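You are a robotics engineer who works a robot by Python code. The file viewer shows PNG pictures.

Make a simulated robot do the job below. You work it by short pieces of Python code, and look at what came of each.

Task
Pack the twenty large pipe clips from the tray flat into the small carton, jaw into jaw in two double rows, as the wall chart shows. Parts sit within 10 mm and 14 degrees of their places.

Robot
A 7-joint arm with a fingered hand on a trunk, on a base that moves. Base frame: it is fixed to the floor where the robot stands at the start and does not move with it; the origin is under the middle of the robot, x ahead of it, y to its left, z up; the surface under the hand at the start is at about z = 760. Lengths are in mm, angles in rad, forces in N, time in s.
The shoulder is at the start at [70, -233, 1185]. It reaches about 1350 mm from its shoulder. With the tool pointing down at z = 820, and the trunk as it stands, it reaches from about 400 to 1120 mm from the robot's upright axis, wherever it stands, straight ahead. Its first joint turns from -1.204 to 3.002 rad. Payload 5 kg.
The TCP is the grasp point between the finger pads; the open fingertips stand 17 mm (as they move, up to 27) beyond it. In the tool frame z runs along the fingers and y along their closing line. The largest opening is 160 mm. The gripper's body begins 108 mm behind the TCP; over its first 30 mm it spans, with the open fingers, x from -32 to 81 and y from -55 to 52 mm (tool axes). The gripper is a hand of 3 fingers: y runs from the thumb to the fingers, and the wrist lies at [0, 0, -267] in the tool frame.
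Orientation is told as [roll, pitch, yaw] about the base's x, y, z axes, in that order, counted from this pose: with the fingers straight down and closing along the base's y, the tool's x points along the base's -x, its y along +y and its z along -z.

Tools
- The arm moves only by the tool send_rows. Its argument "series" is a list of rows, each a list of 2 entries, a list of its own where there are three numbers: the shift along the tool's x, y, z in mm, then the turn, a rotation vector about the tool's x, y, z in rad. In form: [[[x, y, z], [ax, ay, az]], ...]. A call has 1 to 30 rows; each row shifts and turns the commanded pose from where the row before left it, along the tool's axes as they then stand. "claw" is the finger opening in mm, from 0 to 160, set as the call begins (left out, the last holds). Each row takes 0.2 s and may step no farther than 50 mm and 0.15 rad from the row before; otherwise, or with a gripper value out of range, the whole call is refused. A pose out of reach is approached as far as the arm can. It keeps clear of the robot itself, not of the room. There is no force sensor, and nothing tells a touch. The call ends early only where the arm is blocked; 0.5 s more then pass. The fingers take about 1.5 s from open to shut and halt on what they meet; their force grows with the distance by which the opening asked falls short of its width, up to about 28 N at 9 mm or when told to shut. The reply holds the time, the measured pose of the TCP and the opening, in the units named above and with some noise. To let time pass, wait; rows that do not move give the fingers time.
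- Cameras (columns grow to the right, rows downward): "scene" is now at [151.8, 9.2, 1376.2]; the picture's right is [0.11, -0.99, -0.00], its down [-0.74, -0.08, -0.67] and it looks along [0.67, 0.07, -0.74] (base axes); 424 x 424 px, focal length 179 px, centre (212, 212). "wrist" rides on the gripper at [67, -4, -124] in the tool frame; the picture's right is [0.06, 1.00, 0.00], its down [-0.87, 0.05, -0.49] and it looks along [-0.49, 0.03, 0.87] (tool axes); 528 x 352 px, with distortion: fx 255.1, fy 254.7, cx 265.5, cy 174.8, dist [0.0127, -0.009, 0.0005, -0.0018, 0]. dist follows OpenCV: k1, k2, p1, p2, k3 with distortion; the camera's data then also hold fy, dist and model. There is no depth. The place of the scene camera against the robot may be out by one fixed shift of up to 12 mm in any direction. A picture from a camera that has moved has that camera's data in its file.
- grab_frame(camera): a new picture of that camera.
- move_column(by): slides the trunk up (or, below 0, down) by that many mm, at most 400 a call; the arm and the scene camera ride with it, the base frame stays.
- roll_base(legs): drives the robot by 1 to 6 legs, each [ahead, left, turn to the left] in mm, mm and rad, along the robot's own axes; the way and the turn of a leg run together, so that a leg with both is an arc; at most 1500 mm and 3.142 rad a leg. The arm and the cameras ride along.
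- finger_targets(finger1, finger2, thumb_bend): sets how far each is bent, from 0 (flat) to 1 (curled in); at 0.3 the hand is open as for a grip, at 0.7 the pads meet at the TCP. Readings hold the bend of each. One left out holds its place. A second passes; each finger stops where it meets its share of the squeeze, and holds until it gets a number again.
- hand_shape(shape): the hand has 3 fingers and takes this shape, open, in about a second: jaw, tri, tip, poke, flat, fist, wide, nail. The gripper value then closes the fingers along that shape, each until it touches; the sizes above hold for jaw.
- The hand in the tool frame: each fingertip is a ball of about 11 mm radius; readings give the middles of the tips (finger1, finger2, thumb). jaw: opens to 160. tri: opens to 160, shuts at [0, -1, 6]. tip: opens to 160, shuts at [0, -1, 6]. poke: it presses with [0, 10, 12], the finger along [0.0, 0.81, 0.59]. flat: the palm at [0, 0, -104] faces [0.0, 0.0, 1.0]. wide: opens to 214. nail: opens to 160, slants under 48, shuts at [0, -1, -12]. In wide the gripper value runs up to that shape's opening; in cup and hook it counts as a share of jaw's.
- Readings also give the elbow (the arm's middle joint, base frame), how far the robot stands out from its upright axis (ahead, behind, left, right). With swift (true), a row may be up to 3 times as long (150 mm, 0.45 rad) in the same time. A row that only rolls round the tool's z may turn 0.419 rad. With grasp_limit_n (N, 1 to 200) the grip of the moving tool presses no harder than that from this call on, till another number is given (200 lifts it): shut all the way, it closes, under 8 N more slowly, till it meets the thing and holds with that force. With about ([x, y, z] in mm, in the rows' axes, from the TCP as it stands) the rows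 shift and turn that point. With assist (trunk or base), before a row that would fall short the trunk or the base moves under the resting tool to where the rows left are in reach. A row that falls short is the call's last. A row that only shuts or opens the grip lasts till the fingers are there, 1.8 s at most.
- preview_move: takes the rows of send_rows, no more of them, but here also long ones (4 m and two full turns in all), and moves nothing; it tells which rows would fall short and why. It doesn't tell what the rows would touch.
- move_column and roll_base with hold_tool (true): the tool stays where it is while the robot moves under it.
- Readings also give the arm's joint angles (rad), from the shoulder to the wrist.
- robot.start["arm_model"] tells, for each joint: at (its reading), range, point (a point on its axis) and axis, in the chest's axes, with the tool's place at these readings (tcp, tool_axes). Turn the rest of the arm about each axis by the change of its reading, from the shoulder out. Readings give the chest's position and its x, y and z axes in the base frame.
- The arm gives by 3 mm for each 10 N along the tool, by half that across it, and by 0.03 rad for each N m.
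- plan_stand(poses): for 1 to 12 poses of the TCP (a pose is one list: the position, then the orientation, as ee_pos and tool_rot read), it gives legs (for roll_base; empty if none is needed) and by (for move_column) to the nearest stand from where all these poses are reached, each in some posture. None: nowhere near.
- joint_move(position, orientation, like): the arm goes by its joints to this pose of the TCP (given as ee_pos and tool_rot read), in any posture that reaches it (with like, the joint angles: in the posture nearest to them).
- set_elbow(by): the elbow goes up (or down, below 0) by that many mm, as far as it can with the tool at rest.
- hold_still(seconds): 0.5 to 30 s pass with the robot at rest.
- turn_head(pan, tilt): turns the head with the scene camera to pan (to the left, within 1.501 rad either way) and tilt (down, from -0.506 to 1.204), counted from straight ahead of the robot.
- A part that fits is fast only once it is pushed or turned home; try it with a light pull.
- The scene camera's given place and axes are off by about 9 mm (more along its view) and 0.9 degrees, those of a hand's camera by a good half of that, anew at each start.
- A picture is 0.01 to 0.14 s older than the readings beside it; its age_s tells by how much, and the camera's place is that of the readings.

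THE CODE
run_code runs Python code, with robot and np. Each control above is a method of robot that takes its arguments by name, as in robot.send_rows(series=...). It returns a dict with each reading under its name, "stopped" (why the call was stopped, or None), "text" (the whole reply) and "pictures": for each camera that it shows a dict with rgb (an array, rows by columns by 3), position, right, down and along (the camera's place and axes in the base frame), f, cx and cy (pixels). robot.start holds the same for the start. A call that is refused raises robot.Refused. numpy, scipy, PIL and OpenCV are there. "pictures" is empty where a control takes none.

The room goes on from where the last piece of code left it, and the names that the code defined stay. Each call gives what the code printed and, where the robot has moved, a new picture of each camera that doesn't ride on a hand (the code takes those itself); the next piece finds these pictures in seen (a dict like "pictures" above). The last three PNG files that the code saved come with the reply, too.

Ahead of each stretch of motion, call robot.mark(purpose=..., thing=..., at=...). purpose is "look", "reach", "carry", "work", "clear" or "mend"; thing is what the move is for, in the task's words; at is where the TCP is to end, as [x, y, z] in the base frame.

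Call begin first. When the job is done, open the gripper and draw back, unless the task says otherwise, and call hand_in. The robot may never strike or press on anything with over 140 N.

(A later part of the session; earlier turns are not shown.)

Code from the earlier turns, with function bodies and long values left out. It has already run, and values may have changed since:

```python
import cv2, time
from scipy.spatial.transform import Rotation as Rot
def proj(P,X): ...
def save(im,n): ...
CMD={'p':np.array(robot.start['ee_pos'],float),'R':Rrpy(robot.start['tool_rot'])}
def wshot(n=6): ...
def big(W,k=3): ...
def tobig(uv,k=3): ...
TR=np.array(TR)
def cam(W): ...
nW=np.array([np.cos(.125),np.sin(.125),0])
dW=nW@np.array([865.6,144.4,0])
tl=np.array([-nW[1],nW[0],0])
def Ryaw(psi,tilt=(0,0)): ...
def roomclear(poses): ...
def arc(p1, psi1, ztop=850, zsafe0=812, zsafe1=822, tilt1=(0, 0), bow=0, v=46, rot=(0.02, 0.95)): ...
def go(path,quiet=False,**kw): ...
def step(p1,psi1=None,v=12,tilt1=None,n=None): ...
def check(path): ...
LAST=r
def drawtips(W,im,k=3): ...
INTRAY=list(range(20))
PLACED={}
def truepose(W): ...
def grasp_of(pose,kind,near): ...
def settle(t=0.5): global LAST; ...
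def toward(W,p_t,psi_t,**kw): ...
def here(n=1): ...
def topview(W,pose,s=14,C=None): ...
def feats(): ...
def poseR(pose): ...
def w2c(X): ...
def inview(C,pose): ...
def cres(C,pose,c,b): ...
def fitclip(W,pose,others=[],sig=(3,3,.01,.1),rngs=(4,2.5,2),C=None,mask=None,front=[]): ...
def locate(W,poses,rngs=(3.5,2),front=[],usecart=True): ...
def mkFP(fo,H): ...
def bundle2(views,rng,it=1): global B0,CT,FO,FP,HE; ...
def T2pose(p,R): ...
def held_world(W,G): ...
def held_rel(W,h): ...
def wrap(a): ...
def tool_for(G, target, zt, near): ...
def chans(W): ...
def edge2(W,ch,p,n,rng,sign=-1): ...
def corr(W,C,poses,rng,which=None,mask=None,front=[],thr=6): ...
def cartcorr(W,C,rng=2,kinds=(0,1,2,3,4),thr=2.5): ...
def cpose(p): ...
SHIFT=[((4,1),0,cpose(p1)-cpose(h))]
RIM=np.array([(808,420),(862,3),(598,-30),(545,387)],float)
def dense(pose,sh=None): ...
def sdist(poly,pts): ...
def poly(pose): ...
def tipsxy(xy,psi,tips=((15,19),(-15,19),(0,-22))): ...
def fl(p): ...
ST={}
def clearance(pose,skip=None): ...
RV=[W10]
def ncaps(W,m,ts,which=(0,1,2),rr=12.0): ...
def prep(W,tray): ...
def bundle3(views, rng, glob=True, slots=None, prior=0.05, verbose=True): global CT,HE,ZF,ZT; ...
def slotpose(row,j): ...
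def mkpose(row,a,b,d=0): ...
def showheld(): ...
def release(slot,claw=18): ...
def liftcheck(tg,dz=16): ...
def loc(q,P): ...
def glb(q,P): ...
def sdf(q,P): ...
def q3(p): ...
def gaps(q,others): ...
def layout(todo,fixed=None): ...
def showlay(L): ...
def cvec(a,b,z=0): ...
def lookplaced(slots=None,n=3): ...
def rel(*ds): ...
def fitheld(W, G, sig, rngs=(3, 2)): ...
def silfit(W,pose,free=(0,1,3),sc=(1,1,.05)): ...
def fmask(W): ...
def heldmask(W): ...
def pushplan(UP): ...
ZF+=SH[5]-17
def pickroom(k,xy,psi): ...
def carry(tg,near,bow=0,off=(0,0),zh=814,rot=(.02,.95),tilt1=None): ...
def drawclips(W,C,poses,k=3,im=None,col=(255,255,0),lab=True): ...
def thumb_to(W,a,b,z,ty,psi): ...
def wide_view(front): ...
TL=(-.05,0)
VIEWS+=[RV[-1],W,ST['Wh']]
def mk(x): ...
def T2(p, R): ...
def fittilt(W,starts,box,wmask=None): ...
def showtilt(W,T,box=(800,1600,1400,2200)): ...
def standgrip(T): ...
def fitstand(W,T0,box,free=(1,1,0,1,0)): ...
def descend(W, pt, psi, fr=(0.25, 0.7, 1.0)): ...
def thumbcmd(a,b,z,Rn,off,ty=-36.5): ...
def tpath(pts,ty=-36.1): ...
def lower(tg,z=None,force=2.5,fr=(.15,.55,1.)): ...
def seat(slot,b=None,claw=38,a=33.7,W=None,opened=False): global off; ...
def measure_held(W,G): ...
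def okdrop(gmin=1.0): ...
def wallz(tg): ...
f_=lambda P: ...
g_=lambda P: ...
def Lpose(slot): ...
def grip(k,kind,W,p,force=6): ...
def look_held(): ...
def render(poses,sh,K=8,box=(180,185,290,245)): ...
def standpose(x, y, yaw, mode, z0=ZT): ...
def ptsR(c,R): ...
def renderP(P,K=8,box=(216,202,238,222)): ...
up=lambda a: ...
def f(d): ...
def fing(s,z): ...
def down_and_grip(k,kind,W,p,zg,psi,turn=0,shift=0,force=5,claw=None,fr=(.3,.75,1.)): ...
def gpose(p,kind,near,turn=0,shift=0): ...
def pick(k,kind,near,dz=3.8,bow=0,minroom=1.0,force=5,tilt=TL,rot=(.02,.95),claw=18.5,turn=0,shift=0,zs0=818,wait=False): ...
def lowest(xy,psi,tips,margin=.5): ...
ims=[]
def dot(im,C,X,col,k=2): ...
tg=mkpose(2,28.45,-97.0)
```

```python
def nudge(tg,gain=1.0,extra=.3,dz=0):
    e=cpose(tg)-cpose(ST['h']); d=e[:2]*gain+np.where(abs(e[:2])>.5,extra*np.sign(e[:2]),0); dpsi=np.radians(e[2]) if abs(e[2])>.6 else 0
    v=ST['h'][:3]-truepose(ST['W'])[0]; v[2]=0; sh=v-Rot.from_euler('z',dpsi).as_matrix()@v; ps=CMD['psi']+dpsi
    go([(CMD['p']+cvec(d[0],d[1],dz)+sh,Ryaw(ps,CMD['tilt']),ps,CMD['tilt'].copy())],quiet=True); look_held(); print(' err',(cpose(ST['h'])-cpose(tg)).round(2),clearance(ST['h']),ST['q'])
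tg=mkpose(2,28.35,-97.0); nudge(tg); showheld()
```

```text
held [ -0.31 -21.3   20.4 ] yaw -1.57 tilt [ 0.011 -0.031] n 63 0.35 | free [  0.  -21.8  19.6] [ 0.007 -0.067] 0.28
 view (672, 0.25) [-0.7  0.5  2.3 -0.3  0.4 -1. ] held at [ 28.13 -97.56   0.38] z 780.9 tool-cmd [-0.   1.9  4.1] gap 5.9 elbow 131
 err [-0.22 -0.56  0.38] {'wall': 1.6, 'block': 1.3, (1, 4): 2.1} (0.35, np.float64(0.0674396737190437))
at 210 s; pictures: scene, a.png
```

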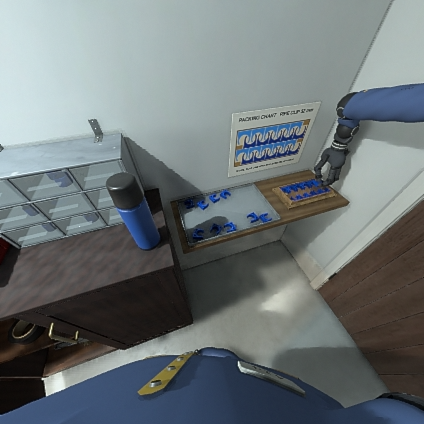

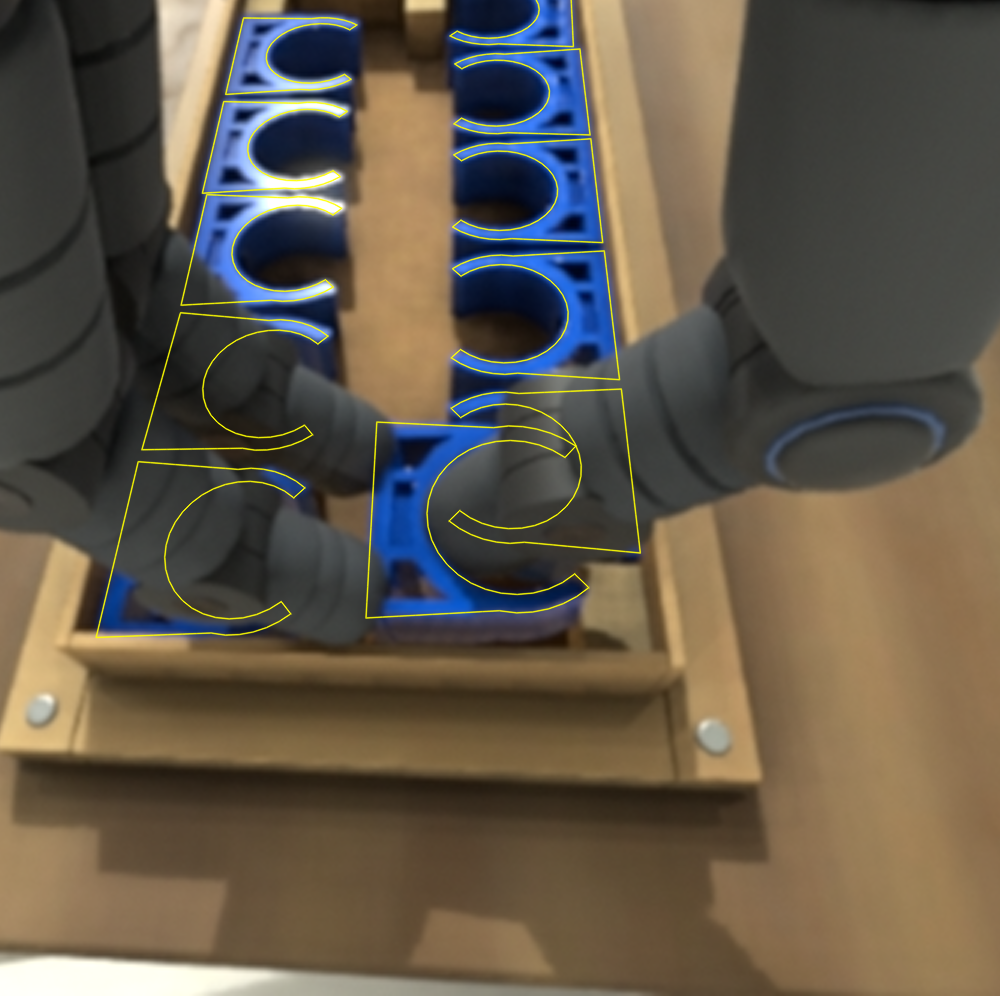

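```python
release((2,0),claw=18.5); print(LAST['fingertips'])
```

```text
landed (2, 0) [ 28.59 -98.61   0.45] 63 0.2 shift [ 0.46 -1.05  0.07] tool moved [-0.7 -0.4  0. ] free dz,tilt -0.2 [0.005 0.063] {'wall': 0.5, 'block': 1.4, (1, 4): 1.1}
   nb (4, 0) [0. 0. 0.] 0 9
   nb (1, 4) [-0.6 -0.4 -0.5] 22 0.26
[[15.1, 21.9, 5.8], [-14.7, 19.6, 5.7], [-0.2, -22.6, 4.2]]
at 212 s; pictures: scene, a.png
```

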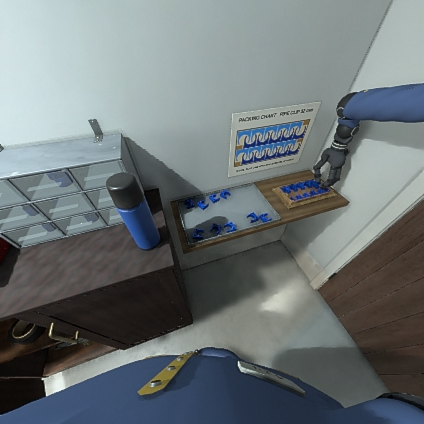

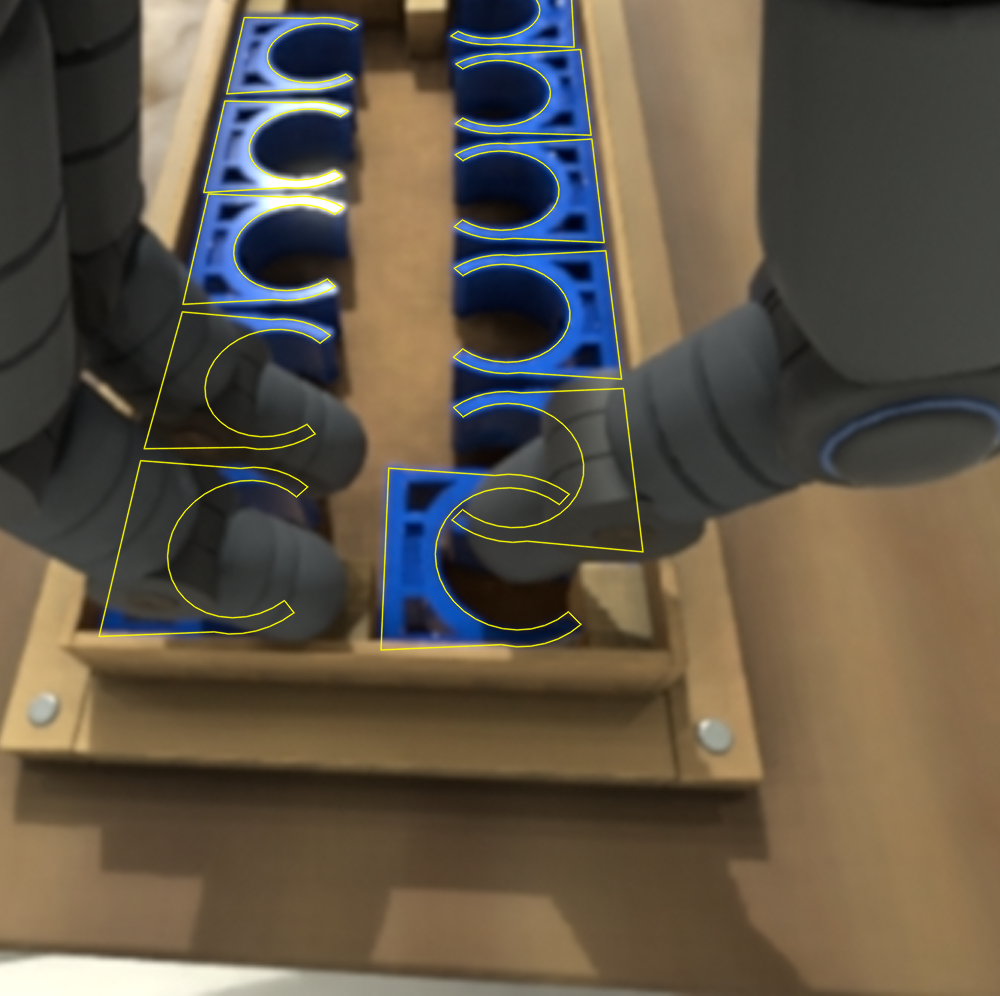

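```python
def wopts(k,gone=()):
    keep=list(INTRAY); [INTRAY.remove(g) for g in gone]; out=[]
    for turn in (0,-5,5,-10,10):
        for sh_ in (0,-1.5,1.5):
            xy,psi=gpose(TR[k],0,1.2,turn,sh_); T=tipsxy(xy,psi,((15,20),(-15,20),(0,-21.5)))
            d=min([sdist(poly(TR[j]),T).min()-11 for j in INTRAY if j!=k]+[99]); rim=(-sdist(RIM,T)).min()-11
            out.append((turn,sh_,round(np.degrees(psi)),round(float(d),1),round(float(rim),1),round(float(sdist(poly(TR[k]),T).min()-11),1),int(roomclear([(np.r_[xy,784],Ryaw(psi,TL))])[0])))
    INTRAY[:]=keep; return out
for k,g in [(1,()),(2,(1,)),(0,()),(14,()),(16,()),(5,(4,))]:
    print(k,'(turn,shift,psi,clips,rim,own,wall)'); print('  ',[o for o in wopts(k,g) if o[1]==0])
print(RIM)
W=ST['Wh']; W=ST['Wd']; im=np.clip(big(W)*1.2,0,255).astype(np.uint8)
Wv=VIEWS[0] if isinstance(VIEWS,list) else None
print(len(VIEWS),[np.round(v['position']).tolist() for v in VIEWS])
```

```text
1 (turn,shift,psi,clips,rim,own,wall)
   [(0, 0, 231, -0.7, 24.3, 3.8, 168), (-5, 0, 226, -4.6, 24.3, 3.6, 164), (5, 0, 236, 3.2, 24.4, 3.6, 172), (-10, 0, 221, -8.4, 24.2, 1.9, 162), (10, 0, 241, 7.1, 24.4, 1.9, 172)]
2 (turn,shift,psi,clips,rim,own,wall)
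   [(0, 0, 190, 50.3, 3.7, 3.8, 167), (-5, 0, 185, 49.9, -0.1, 3.6, 168), (5, 0, 195, 51.2, 7.5, 3.6, 165), (-10, 0, 180, 50.2, -3.7, 1.9, 168), (10, 0, 200, 50.4, 11.4, 1.9, 164)]
0 (turn,shift,psi,clips,rim,own,wall)
   [(0, 0, -18, 35.5, 1.4, 3.8, 189), (-5, 0, -23, 35.4, 1.9, 3.6, 184), (5, 0, -13, 35.5, 1.2, 3.6, 194), (-10, 0, -28, 35.4, 2.8, 1.9, 180), (10, 0, -8, 35.6, 1.3, 1.9, 199)]
14 (turn,shift,psi,clips,rim,own,wall)
   [(0, 0, 31, -2.3, 55.0, 3.8, 40), (-5, 0, 26, -6.0, 54.3, 3.6, 43), (5, 0, 36, 1.6, 55.1, 3.6, 38), (-10, 0, 21, -8.6, 50.4, 1.9, 44), (10, 0, 41, 5.6, 55.2, 1.9, 37)]
16 (turn,shift,psi,clips,rim,own,wall)
   [(0, 0, 23, 2.6, 27.5, 3.8, 20), (-5, 0, 18, 2.8, 23.6, 3.6, 20), (5, 0, 28, 3.8, 31.1, 3.6, 18), (-10, 0, 13, 4.4, 19.7, 1.9, 21), (10, 0, 33, 5.2, 31.2, 1.9, 16)]
5 (turn,shift,psi,clips,rim,own,wall)
   [(0, 0, 12, 99.0, -3.3, 3.8, 217), (-5, 0, 7, 99.0, 0.4, 3.6, 216), (5, 0, 17, 99.0, -6.8, 3.6, 217), (-10, 0, 2, 99.0, 4.2, 1.9, 215), (10, 0, 22, 99.0, -10.1, 1.9, 217)]
[[808. 420.]
 [862.   3.]
 [598. -30.]
 [545. 387.]]
18 [[582.0, 238.0, 1152.0], [607.0, 5.0, 1101.0], [585.0, 234.0, 1100.0], [666.0, -128.0, 1039.0], [707.0, -234.0, 976.0], [684.0, 52.0, 938.0], [685.0, 53.0, 910.0], [715.0, -354.0, 941.0], [712.0, -352.0, 927.0], [679.0, -378.0, 929.0], [678.0, -365.0, 955.0], [707.0, -308.0, 913.0], [706.0, -309.0, 913.0], [791.0, 37.0, 899.0], [684.0, 13.0, 931.0], [681.0, -225.0, 946.0], [761.0, -57.0, 939.0], [666.0, 184.0, 932.0]]
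at 212 s; pictures: none, as the robot has not moved
```

```python
todo=[(2,j) for j in range(1,5)]+[(3,j) for j in range(5)]; L=layout(todo); showlay(L)
pick(1,0,237,turn=6,dz=3.9)
W=ST['Wh']; C=cam(W); im=drawclips(W,C,[TR[j] for j in INTRAY+[1]],lab=False)
for z,col in ((763,(255,0,0)),(773,(0,255,0)),(783,(255,255,0))):
    for i in range(4):
        for t in np.linspace(0,1,60): dot(im,C,np.r_[RIM[i]*(1-t)+RIM[(i+1)%4]*t,z],col,3)
save(im,'b.png')
W=ST['Wg']; save(drawclips(W,cam(W),[held_world(W,ST['G'])],lab=False,im=np.clip(big(W)*1.3,0,255).astype(np.uint8))[200:,400:1400],'a.png')
```

```text
(2, 1) [ 28.1 -54.5] -0.2 min gap 1.7
(2, 2) [ 28.  -10.5] -0.2 min gap 1.5
(2, 3) [28.  33.5] -0.1 min gap 2.2
(2, 4) [27.1 77.4] -0.0 min gap 1.4
(3, 0) [-28.3  97.6] -0.1 min gap 1.5
(3, 1) [-27.7  54.6] -0.1 min gap 1.4
(3, 2) [-27.4  11. ] 0.1 min gap 1.8
(3, 3) [-26.6 -32.3] -0.2 min gap 1.2
(3, 4) [-27.2 -76.1] -0.4 min gap 1.8
clip 1 psi 237 room (3.7, 2, 2.3)
rows 19 every row is in reach clear front/side/cab [ 92.  12. 119.]
 hover (299, 0.3) [2.  0.  3.4] clip moved [ 0.02  0.18 -0.    0.  ] 77 0.23 elbow 298 [[15.1, 19.5, 6.3], [-14.7, 19.6, 5.7], [-0.1, -22.1, 4.3]]
 down (239, 0.28) [-0.64 -0.27  0.36] [ 0.05  0.1   0.   -0.  ] [[15.1, 19.5, 6.3], [-14.7, 19.6, 5.7], [-0.1, -22.1, 4.3]]
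 gap 8.6 [[15.0, 14.3, 6.7], [-14.9, 14.4, 5.9], [0.5, -16.0, 5.6]] before [  0.58 -23.24  20.14]
 shut [ -1.39 -22.83  20.13] 0.7 69 0.31 pads [9.6, 10.1, 9.6]
at 219 s; pictures: scene, b.png, a.png
```

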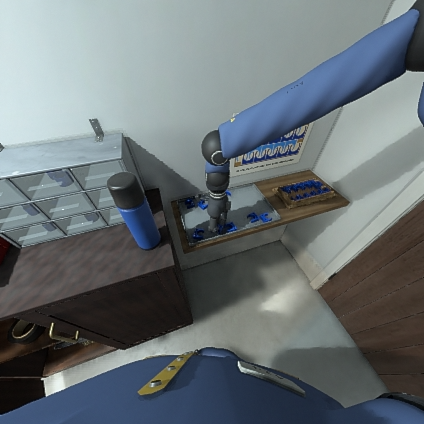

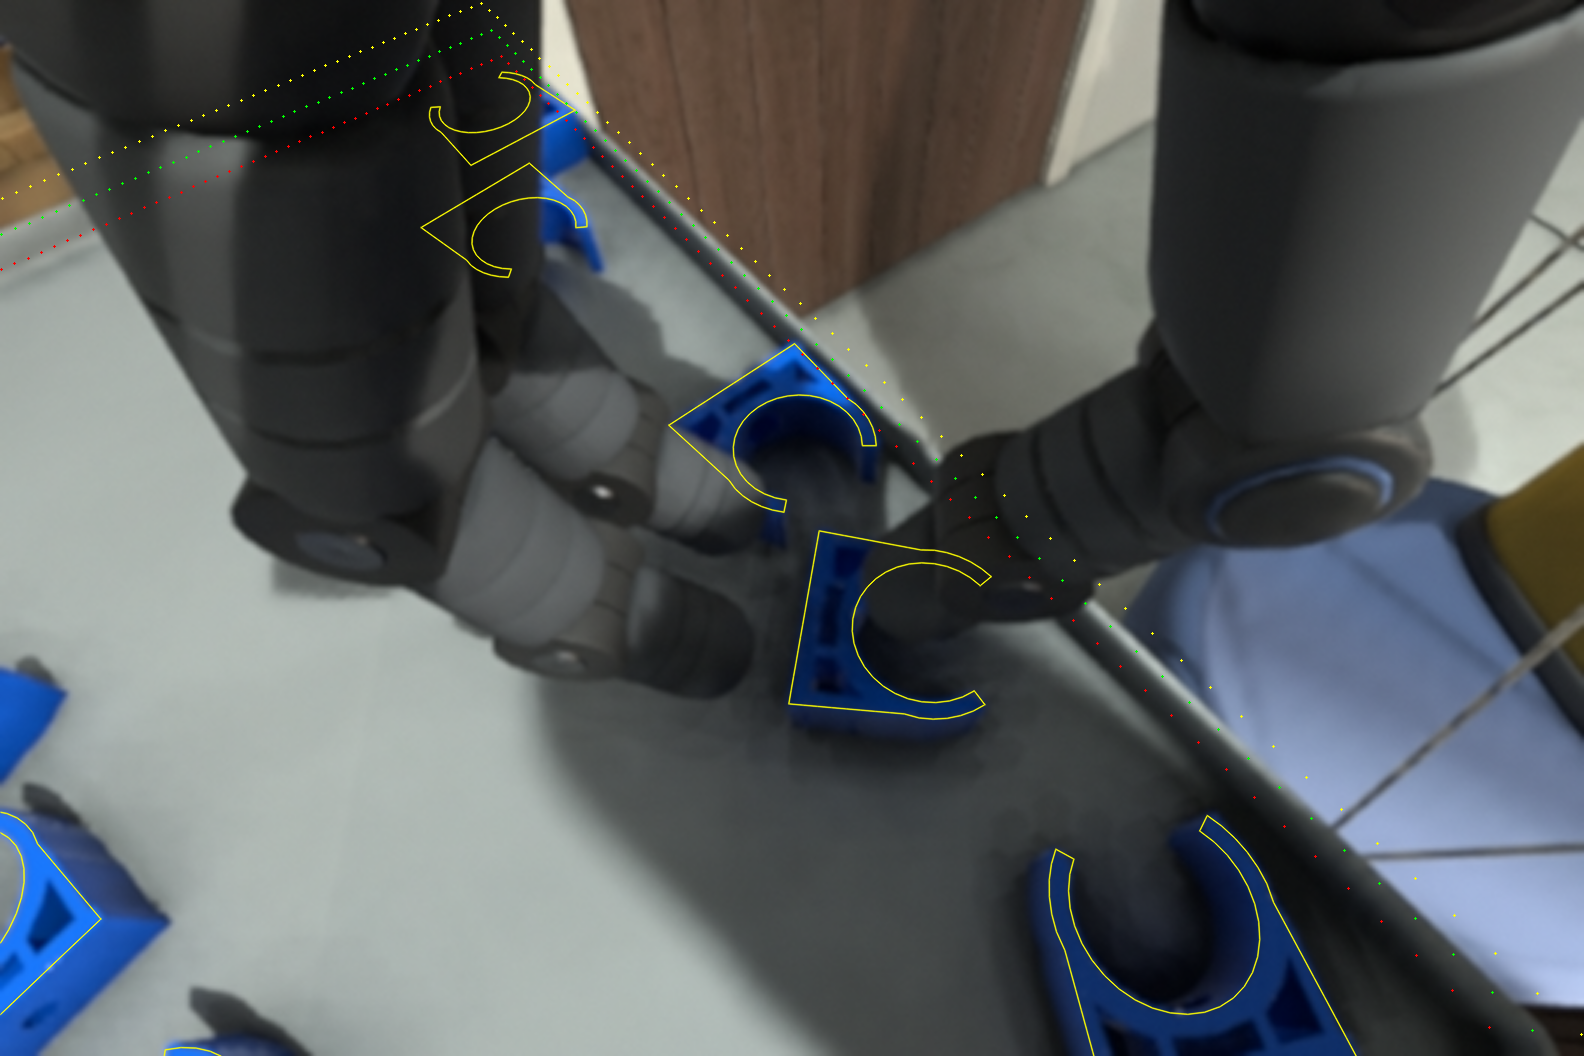

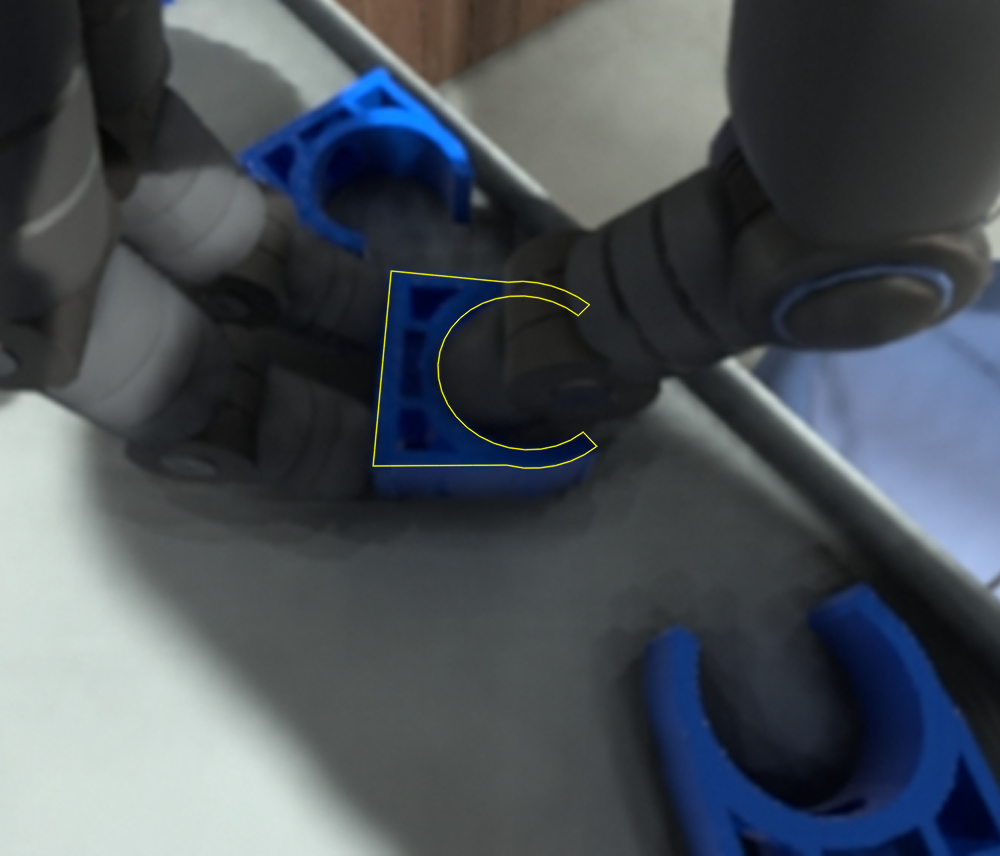

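```python
def measure_held(W,G):
    G=(np.r_[.75*G[0][0],G[0][1:]],G[1]); sig=(.2,1.,1.0,.06,.02,.008)
    G1,n,med=fitheld(W,G,sig,(4,2.5,2)); G2,_,med2=fitheld(W,G1,(2,2,2,.08,.08,.08)); h=held_world(W,G1); h2=held_world(W,G2)
    print('held',G1[0].round(2),'yaw',np.degrees(np.arctan2(G1[1][0,0],-G1[1][1,0])).round(2),'tilt',h[4:].round(3),'n',n,med,'| free',G2[0].round(1),h2[4:].round(3),med2)
    ST['q']=(med,np.abs(h2[4:]).max()); assert n>35
    return G1,h
tg=Lpose((2,1)); W=carry(tg,97,off=(0.3,-1.6),zh=808); print('err',(cpose(ST['h'])-cpose(tg)).round(2),clearance(ST['h']),LAST['fingertips']); showheld()
```

```text
rows 19 every row is in reach clear front/side/cab [ 94.  51. 116.]
held [ -0.84 -23.28  19.88] yaw 0.74 tilt [0.017 0.01 ] n 84 0.18 | free [ -0.3 -23.   19.2] [0.005 0.026] 0.15
 view (798, 0.31) [ 0.4 -0.9  0.9 -1.6  0.5 -1.3] held at [ 29.2  -55.24  -0.18] z 792.1 tool-cmd [0.2 1.3 3. ] gap 7.5 elbow 128
err [ 1.14 -0.76  0.03] {(1, 3): 0.4, (1, 4): 1.5, (2, 0): 2.3} [[15.0, 14.3, 6.7], [-14.7, 13.1, 6.1], [0.5, -16.0, 5.6]]
at 223 s; pictures: scene, a.png
```

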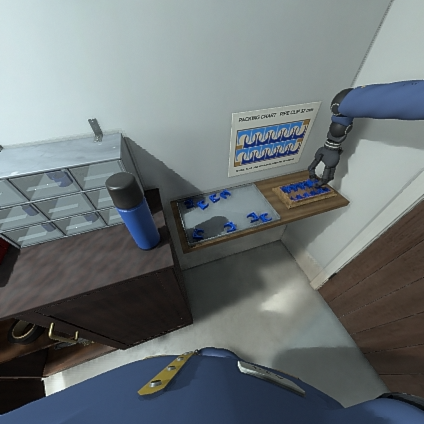

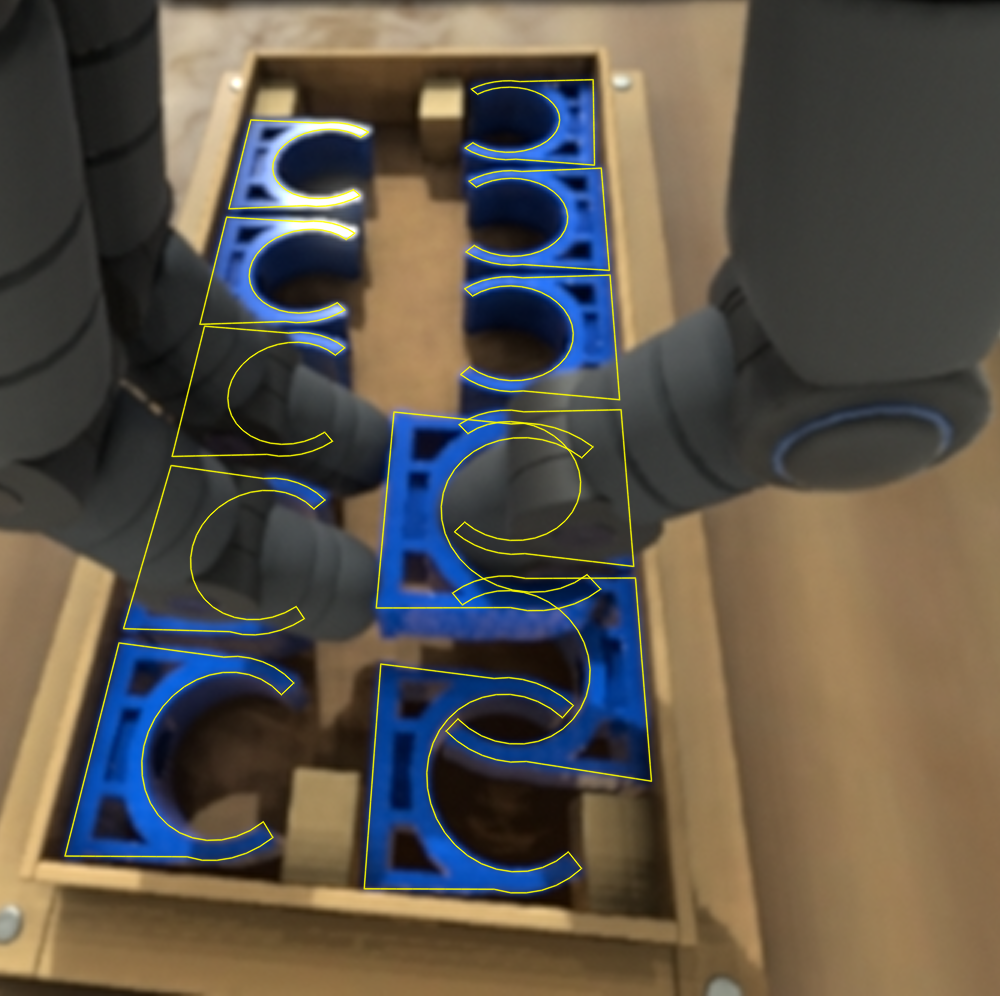

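```python
def refit(slots,w=.5):
    W=ST['W']
    for s in slots:
        q,n,med,sd=fitclip(W,PLACED[s],[v for t,v in PLACED.items() if t!=s],front=[ST['h']]); print('  refit',s,(cpose(q)-cpose(PLACED[s])).round(2),n,med)
        if n>50 and med<.33: PLACED[s]=PLACED[s]+w*(q-PLACED[s])
refit([(2,0)],.7); refit([(1,4),(4,0)],.3)
L=layout(todo); showlay({k:L[k] for k in todo[:2]}); tg=Lpose((2,1))
lower(tg,fr=(.15,.6,1.)); print(ST['q']); showheld()
```

```text
refit (2, 0) [-0.01  0.16  0.22] 91 0.14
  refit (1, 4) [-0.04 -0.58  0.4 ] 63 0.16
  refit (4, 0) [ 0.37 -0.05 -0.43] 104 0.18
(2, 1) [ 28.1 -54.4] -0.3 min gap 1.7
(2, 2) [ 28.1 -10.2] -0.2 min gap 1.5
held [ -1.03 -22.99  20.1 ] yaw 0.9 tilt [ 0.016 -0.001] n 76 0.16 | free [ -0.9 -23.   20. ] [ 0.015 -0.002] 0.15
 view (837, 0.27) [ 0.9  0.5  0.3 -1.4  0.6 -0.2] held at [ 28.23 -53.92  -0.27] z 781.3 tool-cmd [0.7 1.4 4.4] gap 7.8 elbow 131
 target [ 28.12 -54.41  -0.32] err [0.11 0.49 0.04] tool z 802.5 of 801.1 {(1, 3): 2.0, (1, 4): 1.6, (2, 0): 3.6} [[15.0, 14.3, 6.7], [-15.0, 13.7, 5.1], [0.5, -16.0, 5.6]]
(0.16, np.float64(0.014926713627371248))
at 224 s; pictures: scene, a.png
```

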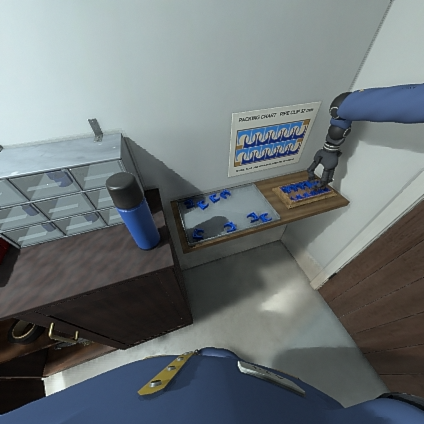

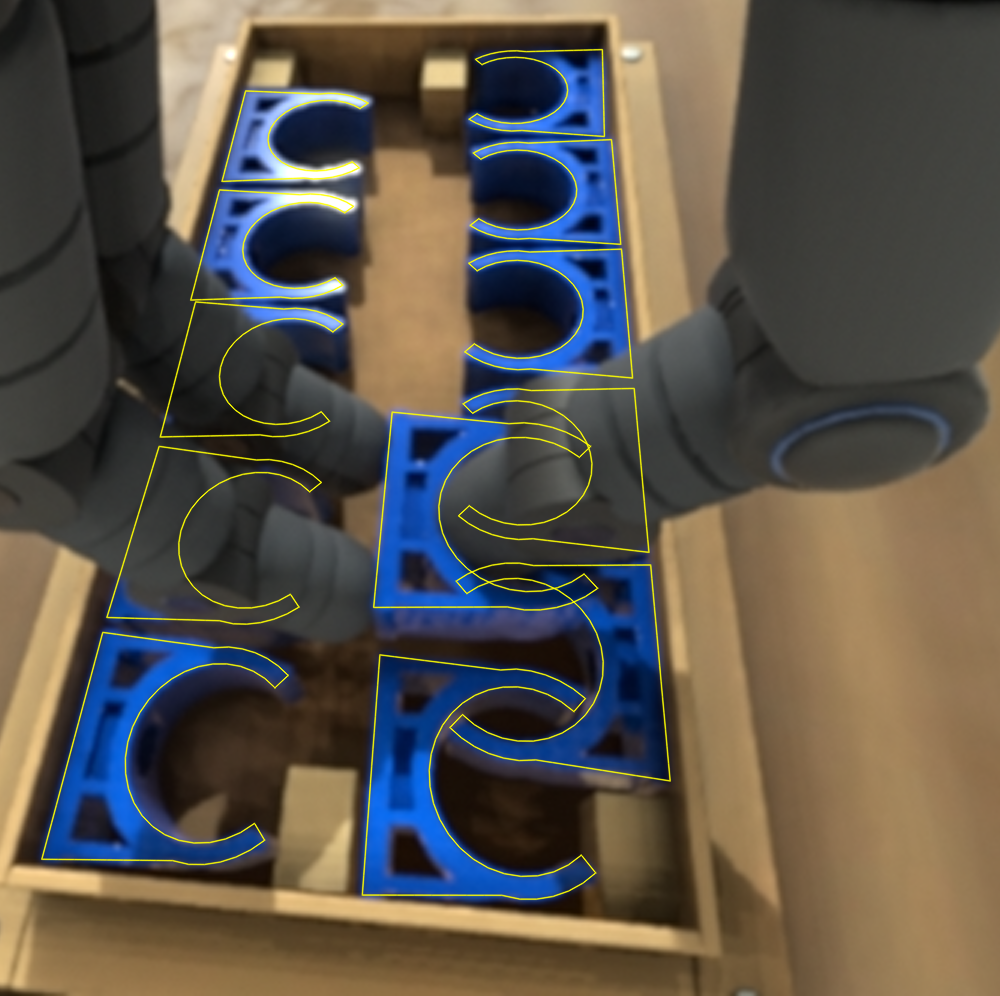

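```python
if okdrop(): release((2,1),claw=18.5); print(LAST['fingertips'])
```

```text
landed (2, 1) [ 29.9  -53.54   2.66] 26 0.39 shift [1.67 0.38 2.94] tool moved [-0.5 -0.2 -0.2] free dz,tilt -0.6 [-0.016 -0.024] {(1, 3): 0.7, (1, 4): -1.0, (2, 0): 2.8}
   nb (4, 1) [0. 0. 0.] 0 9
   nb (1, 3) [-0.5 -0.2 -0.4] 13 0.18
   nb (1, 4) [ 0.1 -0.3  0.4] 73 0.29
   nb (2, 0) [-0.   0.1  0. ] 93 0.15
[[14.8, 20.1, 5.8], [-14.4, 19.2, 6.3], [-0.4, -21.6, 4.4]]
at 227 s; pictures: scene, a.png
```

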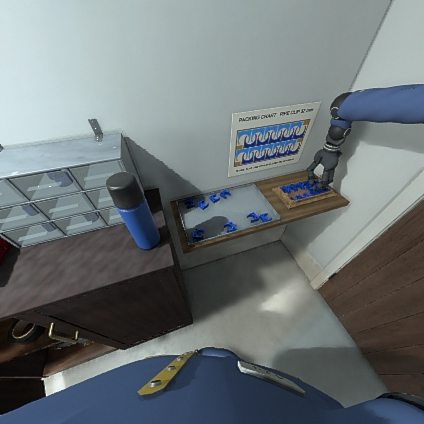

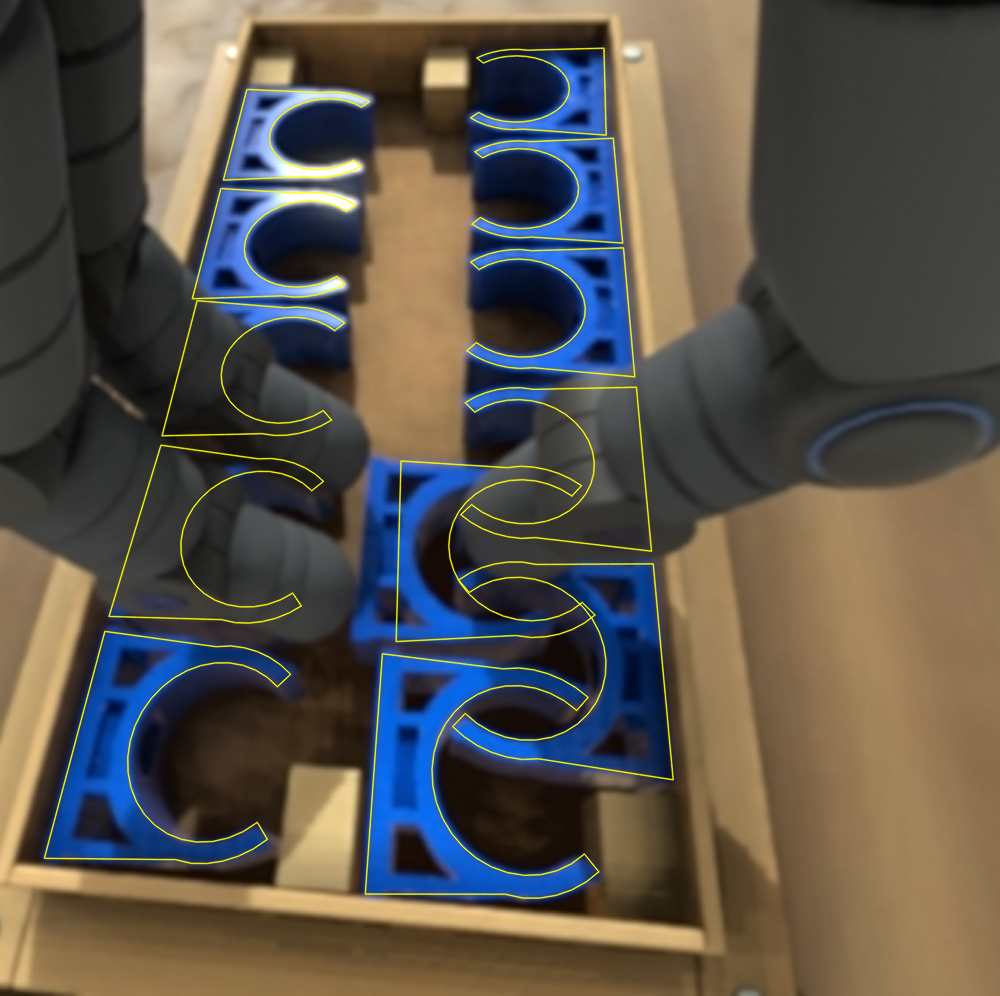

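```python
W=ST['Wr']; del PLACED[(2,1)]; oth=list(PLACED.values()); W2=prep(wshot(8),INTRAY); W2['dv']=W['dv'].copy(); print(locate(W2,oth,front=[mkpose(2,22,-54)]))
for a0,d0 in ((22,0),(24,0),(21,-2)):
    p1,n,med,sd=fitclip(W2,mkpose(2,a0,-54,d0),oth,rngs=(5,3.5,2.5,2)); p2,n2,med2,_=fitclip(W2,np.r_[p1,0,0],oth,sig=(3,3,4,.08,.15,.15),rngs=(4,3,2.5,2))
    print(cpose(p1).round(2),n,med,clearance(p1),'| free',cpose(p2).round(2),(p2[2]-ZF).round(1),p2[4:].round(3),n2,med2)
im=np.clip(big(W2,6)*1.5,0,255).astype(np.uint8)
save(np.hstack([im[900:1650,1400:2200],drawclips(W2,cam(W2),[p1]+oth,k=6,lab=False,im=im.copy())[900:1650,1400:2200]]),'a.png')
```

```text
(850, 0.28)
[ 22.14 -54.6   -0.07] 76 0.19 {(1, 3): 5.0, (1, 4): 5.5, (2, 0): 3.2} | free [ 22.05 -55.01   0.12] 0.9 [-0.002  0.012] 77 0.15
[ 22.15 -54.6   -0.07] 76 0.19 {(1, 3): 5.0, (1, 4): 5.5, (2, 0): 3.2} | free [ 22.05 -55.01   0.12] 0.9 [-0.002  0.012] 77 0.15
[ 22.14 -54.6   -0.08] 76 0.18 {(1, 3): 5.0, (1, 4): 5.5, (2, 0): 3.2} | free [ 22.05 -55.01   0.12] 0.9 [-0.002  0.012] 77 0.15
at 227 s; pictures: a.png
```

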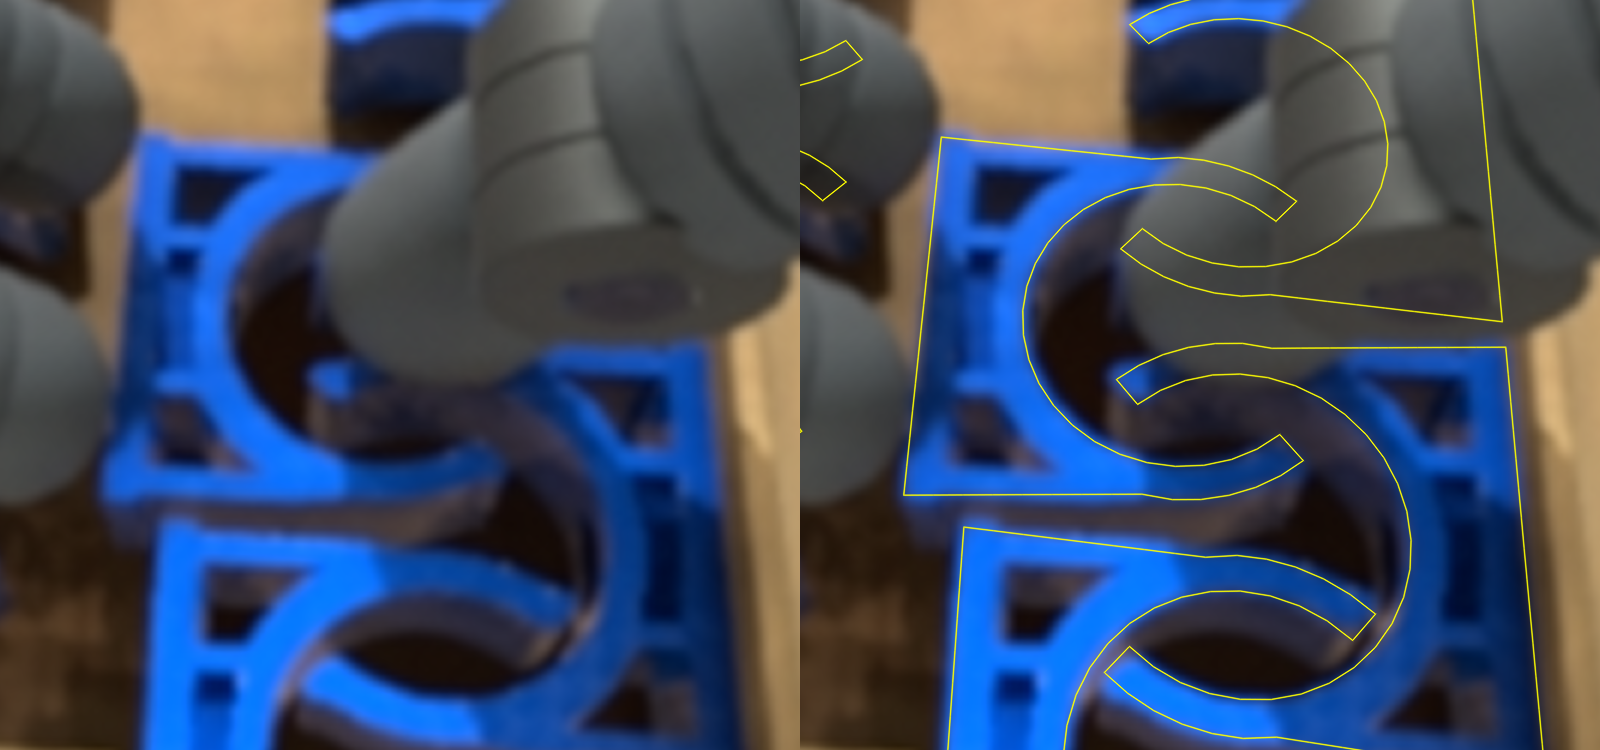

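```python
PLACED[(2,1)]=p1; RV[-1]['placed']=list(PLACED)
def release(slot,claw=18.5):
    h=ST['h']; robot.mark(purpose='clear',thing='pipe clip in the small carton',at=fl(CMD['p']+[0,0,18])); go(here(),quiet=True,claw=claw)
    W=prep(wshot(5),INTRAY); W['dv']=ST['W']['dv']+np.r_[np.array(ST['W']['r']['ee_pos'])-W['r']['ee_pos'],0,0,0]; p0=np.r_[h[:2],ZF,h[3]]
    oth=list(PLACED.values()); q=locate(W,oth,front=[p0]); m=np.r_[np.cos(p0[3]),np.sin(p0[3]),0,0]
    c=[fitclip(W,p0+m*d,oth,rngs=(5,3.5,2.5,2)) for d in (0,-2.5,-5)]; p1,n,med,sd=max(c,key=lambda r:r[1]/(r[2]+.15)); p2,_,med2,_=fitclip(W,np.r_[p1,0,0],oth,sig=(2,2,2,.08,.08,.08))
    sh=cpose(p1)-cpose(h); SHIFT.append((slot,ST['kind'],sh)); PLACED[slot]=p1; W['placed']=list(PLACED); ST['Wr']=W; RV.append(W)
    print('landed',slot,cpose(p1).round(2),n,med,'shift',sh.round(2),'free dz,tilt',(p2[2]-ZF).round(1),p2[4:].round(3),med2,clearance(p1,slot))
    for s in PLACED:
        if s!=slot and np.linalg.norm(PLACED[s][:2]-p1[:2])<60:
            q,n_,med_,sd=fitclip(W,PLACED[s],[v for t,v in PLACED.items() if t!=s])
            if n_>20: print('   nb',s,(cpose(q)-cpose(PLACED[s])).round(1),n_,med_)
    save(drawclips(W,cam(W),list(PLACED.values()),lab=False,im=np.clip(big(W)*1.25,0,255).astype(np.uint8))[60:,400:1400],'a.png'); return n>35 and med<.33
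pick(2,0,195,turn=5,dz=3.9)
tg=mkpose(2,26.3,-10.3); print(clearance(tg)); W=carry(tg,97,off=(-0.3,-1.3),zh=808); print('err',(cpose(ST['h'])-cpose(tg)).round(2),clearance(ST['h']),LAST['fingertips']); showheld()
```

```text
clip 2 psi 195 room (2.3, 'rim', 2.6)
rows 14 every row is in reach clear front/side/cab [ 95.  55. 182.]
 hover (219, 0.26) [ 1.  -0.1  1.4] clip moved [-0.08  0.16 -0.    0.  ] 66 0.28 elbow 243 [[14.8, 20.1, 5.8], [-15.1, 20.1, 7.2], [-0.3, -22.2, 5.6]]
 down (222, 0.31) [-0.29  0.5   1.15] [-0.08 -0.1  -0.    0.  ] [[14.8, 20.1, 5.8], [-15.1, 20.1, 7.2], [-0.3, -22.2, 5.6]]
 down (218, 0.27) [-0.78  0.23  0.02] [-0.04 -0.07 -0.    0.  ] [[14.8, 20.1, 5.8], [-15.1, 20.1, 7.2], [-0.2, -20.8, 4.9]]
 gap 8.9 [[14.6, 14.3, 6.1], [-14.9, 14.2, 5.2], [-0.5, -16.0, 4.5]] before [  0.49 -23.12  19.8 ]
 shut [ -1.38 -23.26  19.8 ] -0.4 69 0.31 pads [10.4, 10.0, 9.4]
{(1, 2): 2.9, (1, 3): 3.3, (2, 1): 3.2}
rows 15 every row is in reach clear front/side/cab [ 97.  96. 180.]
held [ -0.93 -23.21  19.18] yaw -0.2 tilt [ 0.011 -0.002] n 88 0.12 | free [ -0.6 -23.2  18.5] [ 0.007 -0.003] 0.15
 view (739, 0.31) [-0.4  0.4  0.4 -1.7  0.3 -1.1] held at [ 25.82 -10.33  -0.2 ] z 792.1 tool-cmd [-0.4  1.6  2.5] gap 8.1 elbow 127
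err [-0.48 -0.03 -0.2 ] {(1, 2): 3.1, (1, 3): 3.7, (2, 1): 3.2} [[14.6, 14.3, 6.1], [-14.9, 14.2, 5.2], [-0.5, -16.0, 4.5]]
at 236 s; pictures: scene, a.png
```

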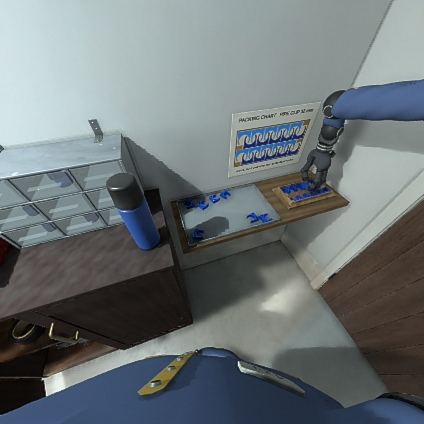

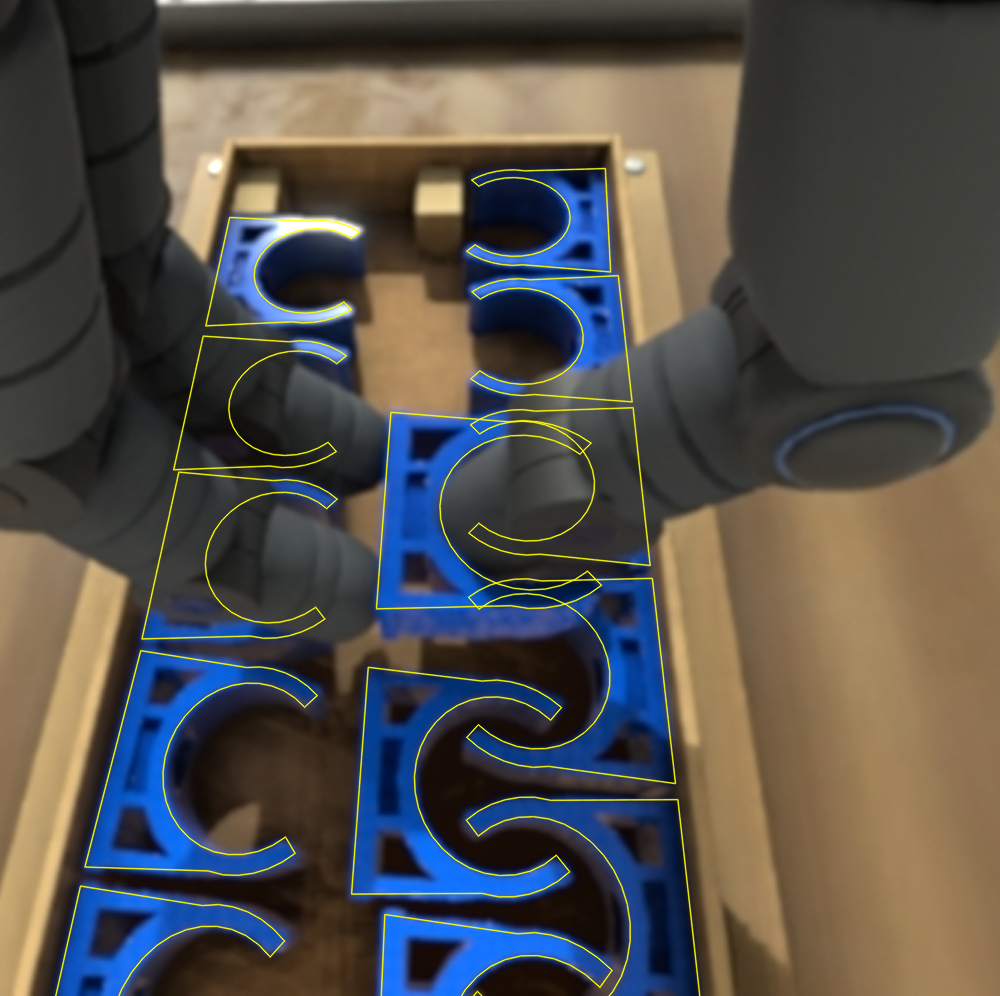

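```python
refit([(2,1)],.6)
def midz(tg,d=-.9):
    pt,psi=tool_for(ST['G'],tg,0,CMD['psi']); return lowest(pt[:2],psi,LAST['fingertips'])+d
tg=mkpose(2,26.2,-10.5); lower(tg,z=midz(tg),fr=(.2,.65,1.))
if okdrop(1.5): release((2,2))
```

```text
refit (2, 1) [-0.02 -0.11  0.13] 95 0.15
held [ -1.14 -22.82  19.3 ] yaw -0.42 tilt [-0.002 -0.02 ] n 79 0.19 | free [ -1.  -23.2  18.8] [-0.012 -0.045] 0.16
 view (761, 0.31) [-0.   0.2  0.8 -1.4  0.4 -0.7] held at [ 26.45 -10.57   0.05] z 781.5 tool-cmd [0.2 1.5 4.3] gap 8.3 elbow 125
 target [ 26.2 -10.5   0. ] err [ 0.25 -0.07  0.05] tool z 801.9 of 800.1 {(1, 2): 2.6, (1, 3): 3.4, (2, 1): 3.0} [[14.6, 14.3, 6.1], [-15.3, 15.1, 7.5], [-0.4, -16.1, 4.1]]
landed (2, 2) [ 21.66 -11.22  -1.59] 72 0.2 shift [-4.79 -0.66 -1.65] free dz,tilt 0.8 [0.001 0.009] 0.13 {(1, 2): 3.8, (2, 1): 2.8}
   nb (1, 3) [-0.  -0.3  0.3] 82 0.26
   nb (2, 1) [-0. -0.  0.] 93 0.16
at 238 s; pictures: scene, a.png
```

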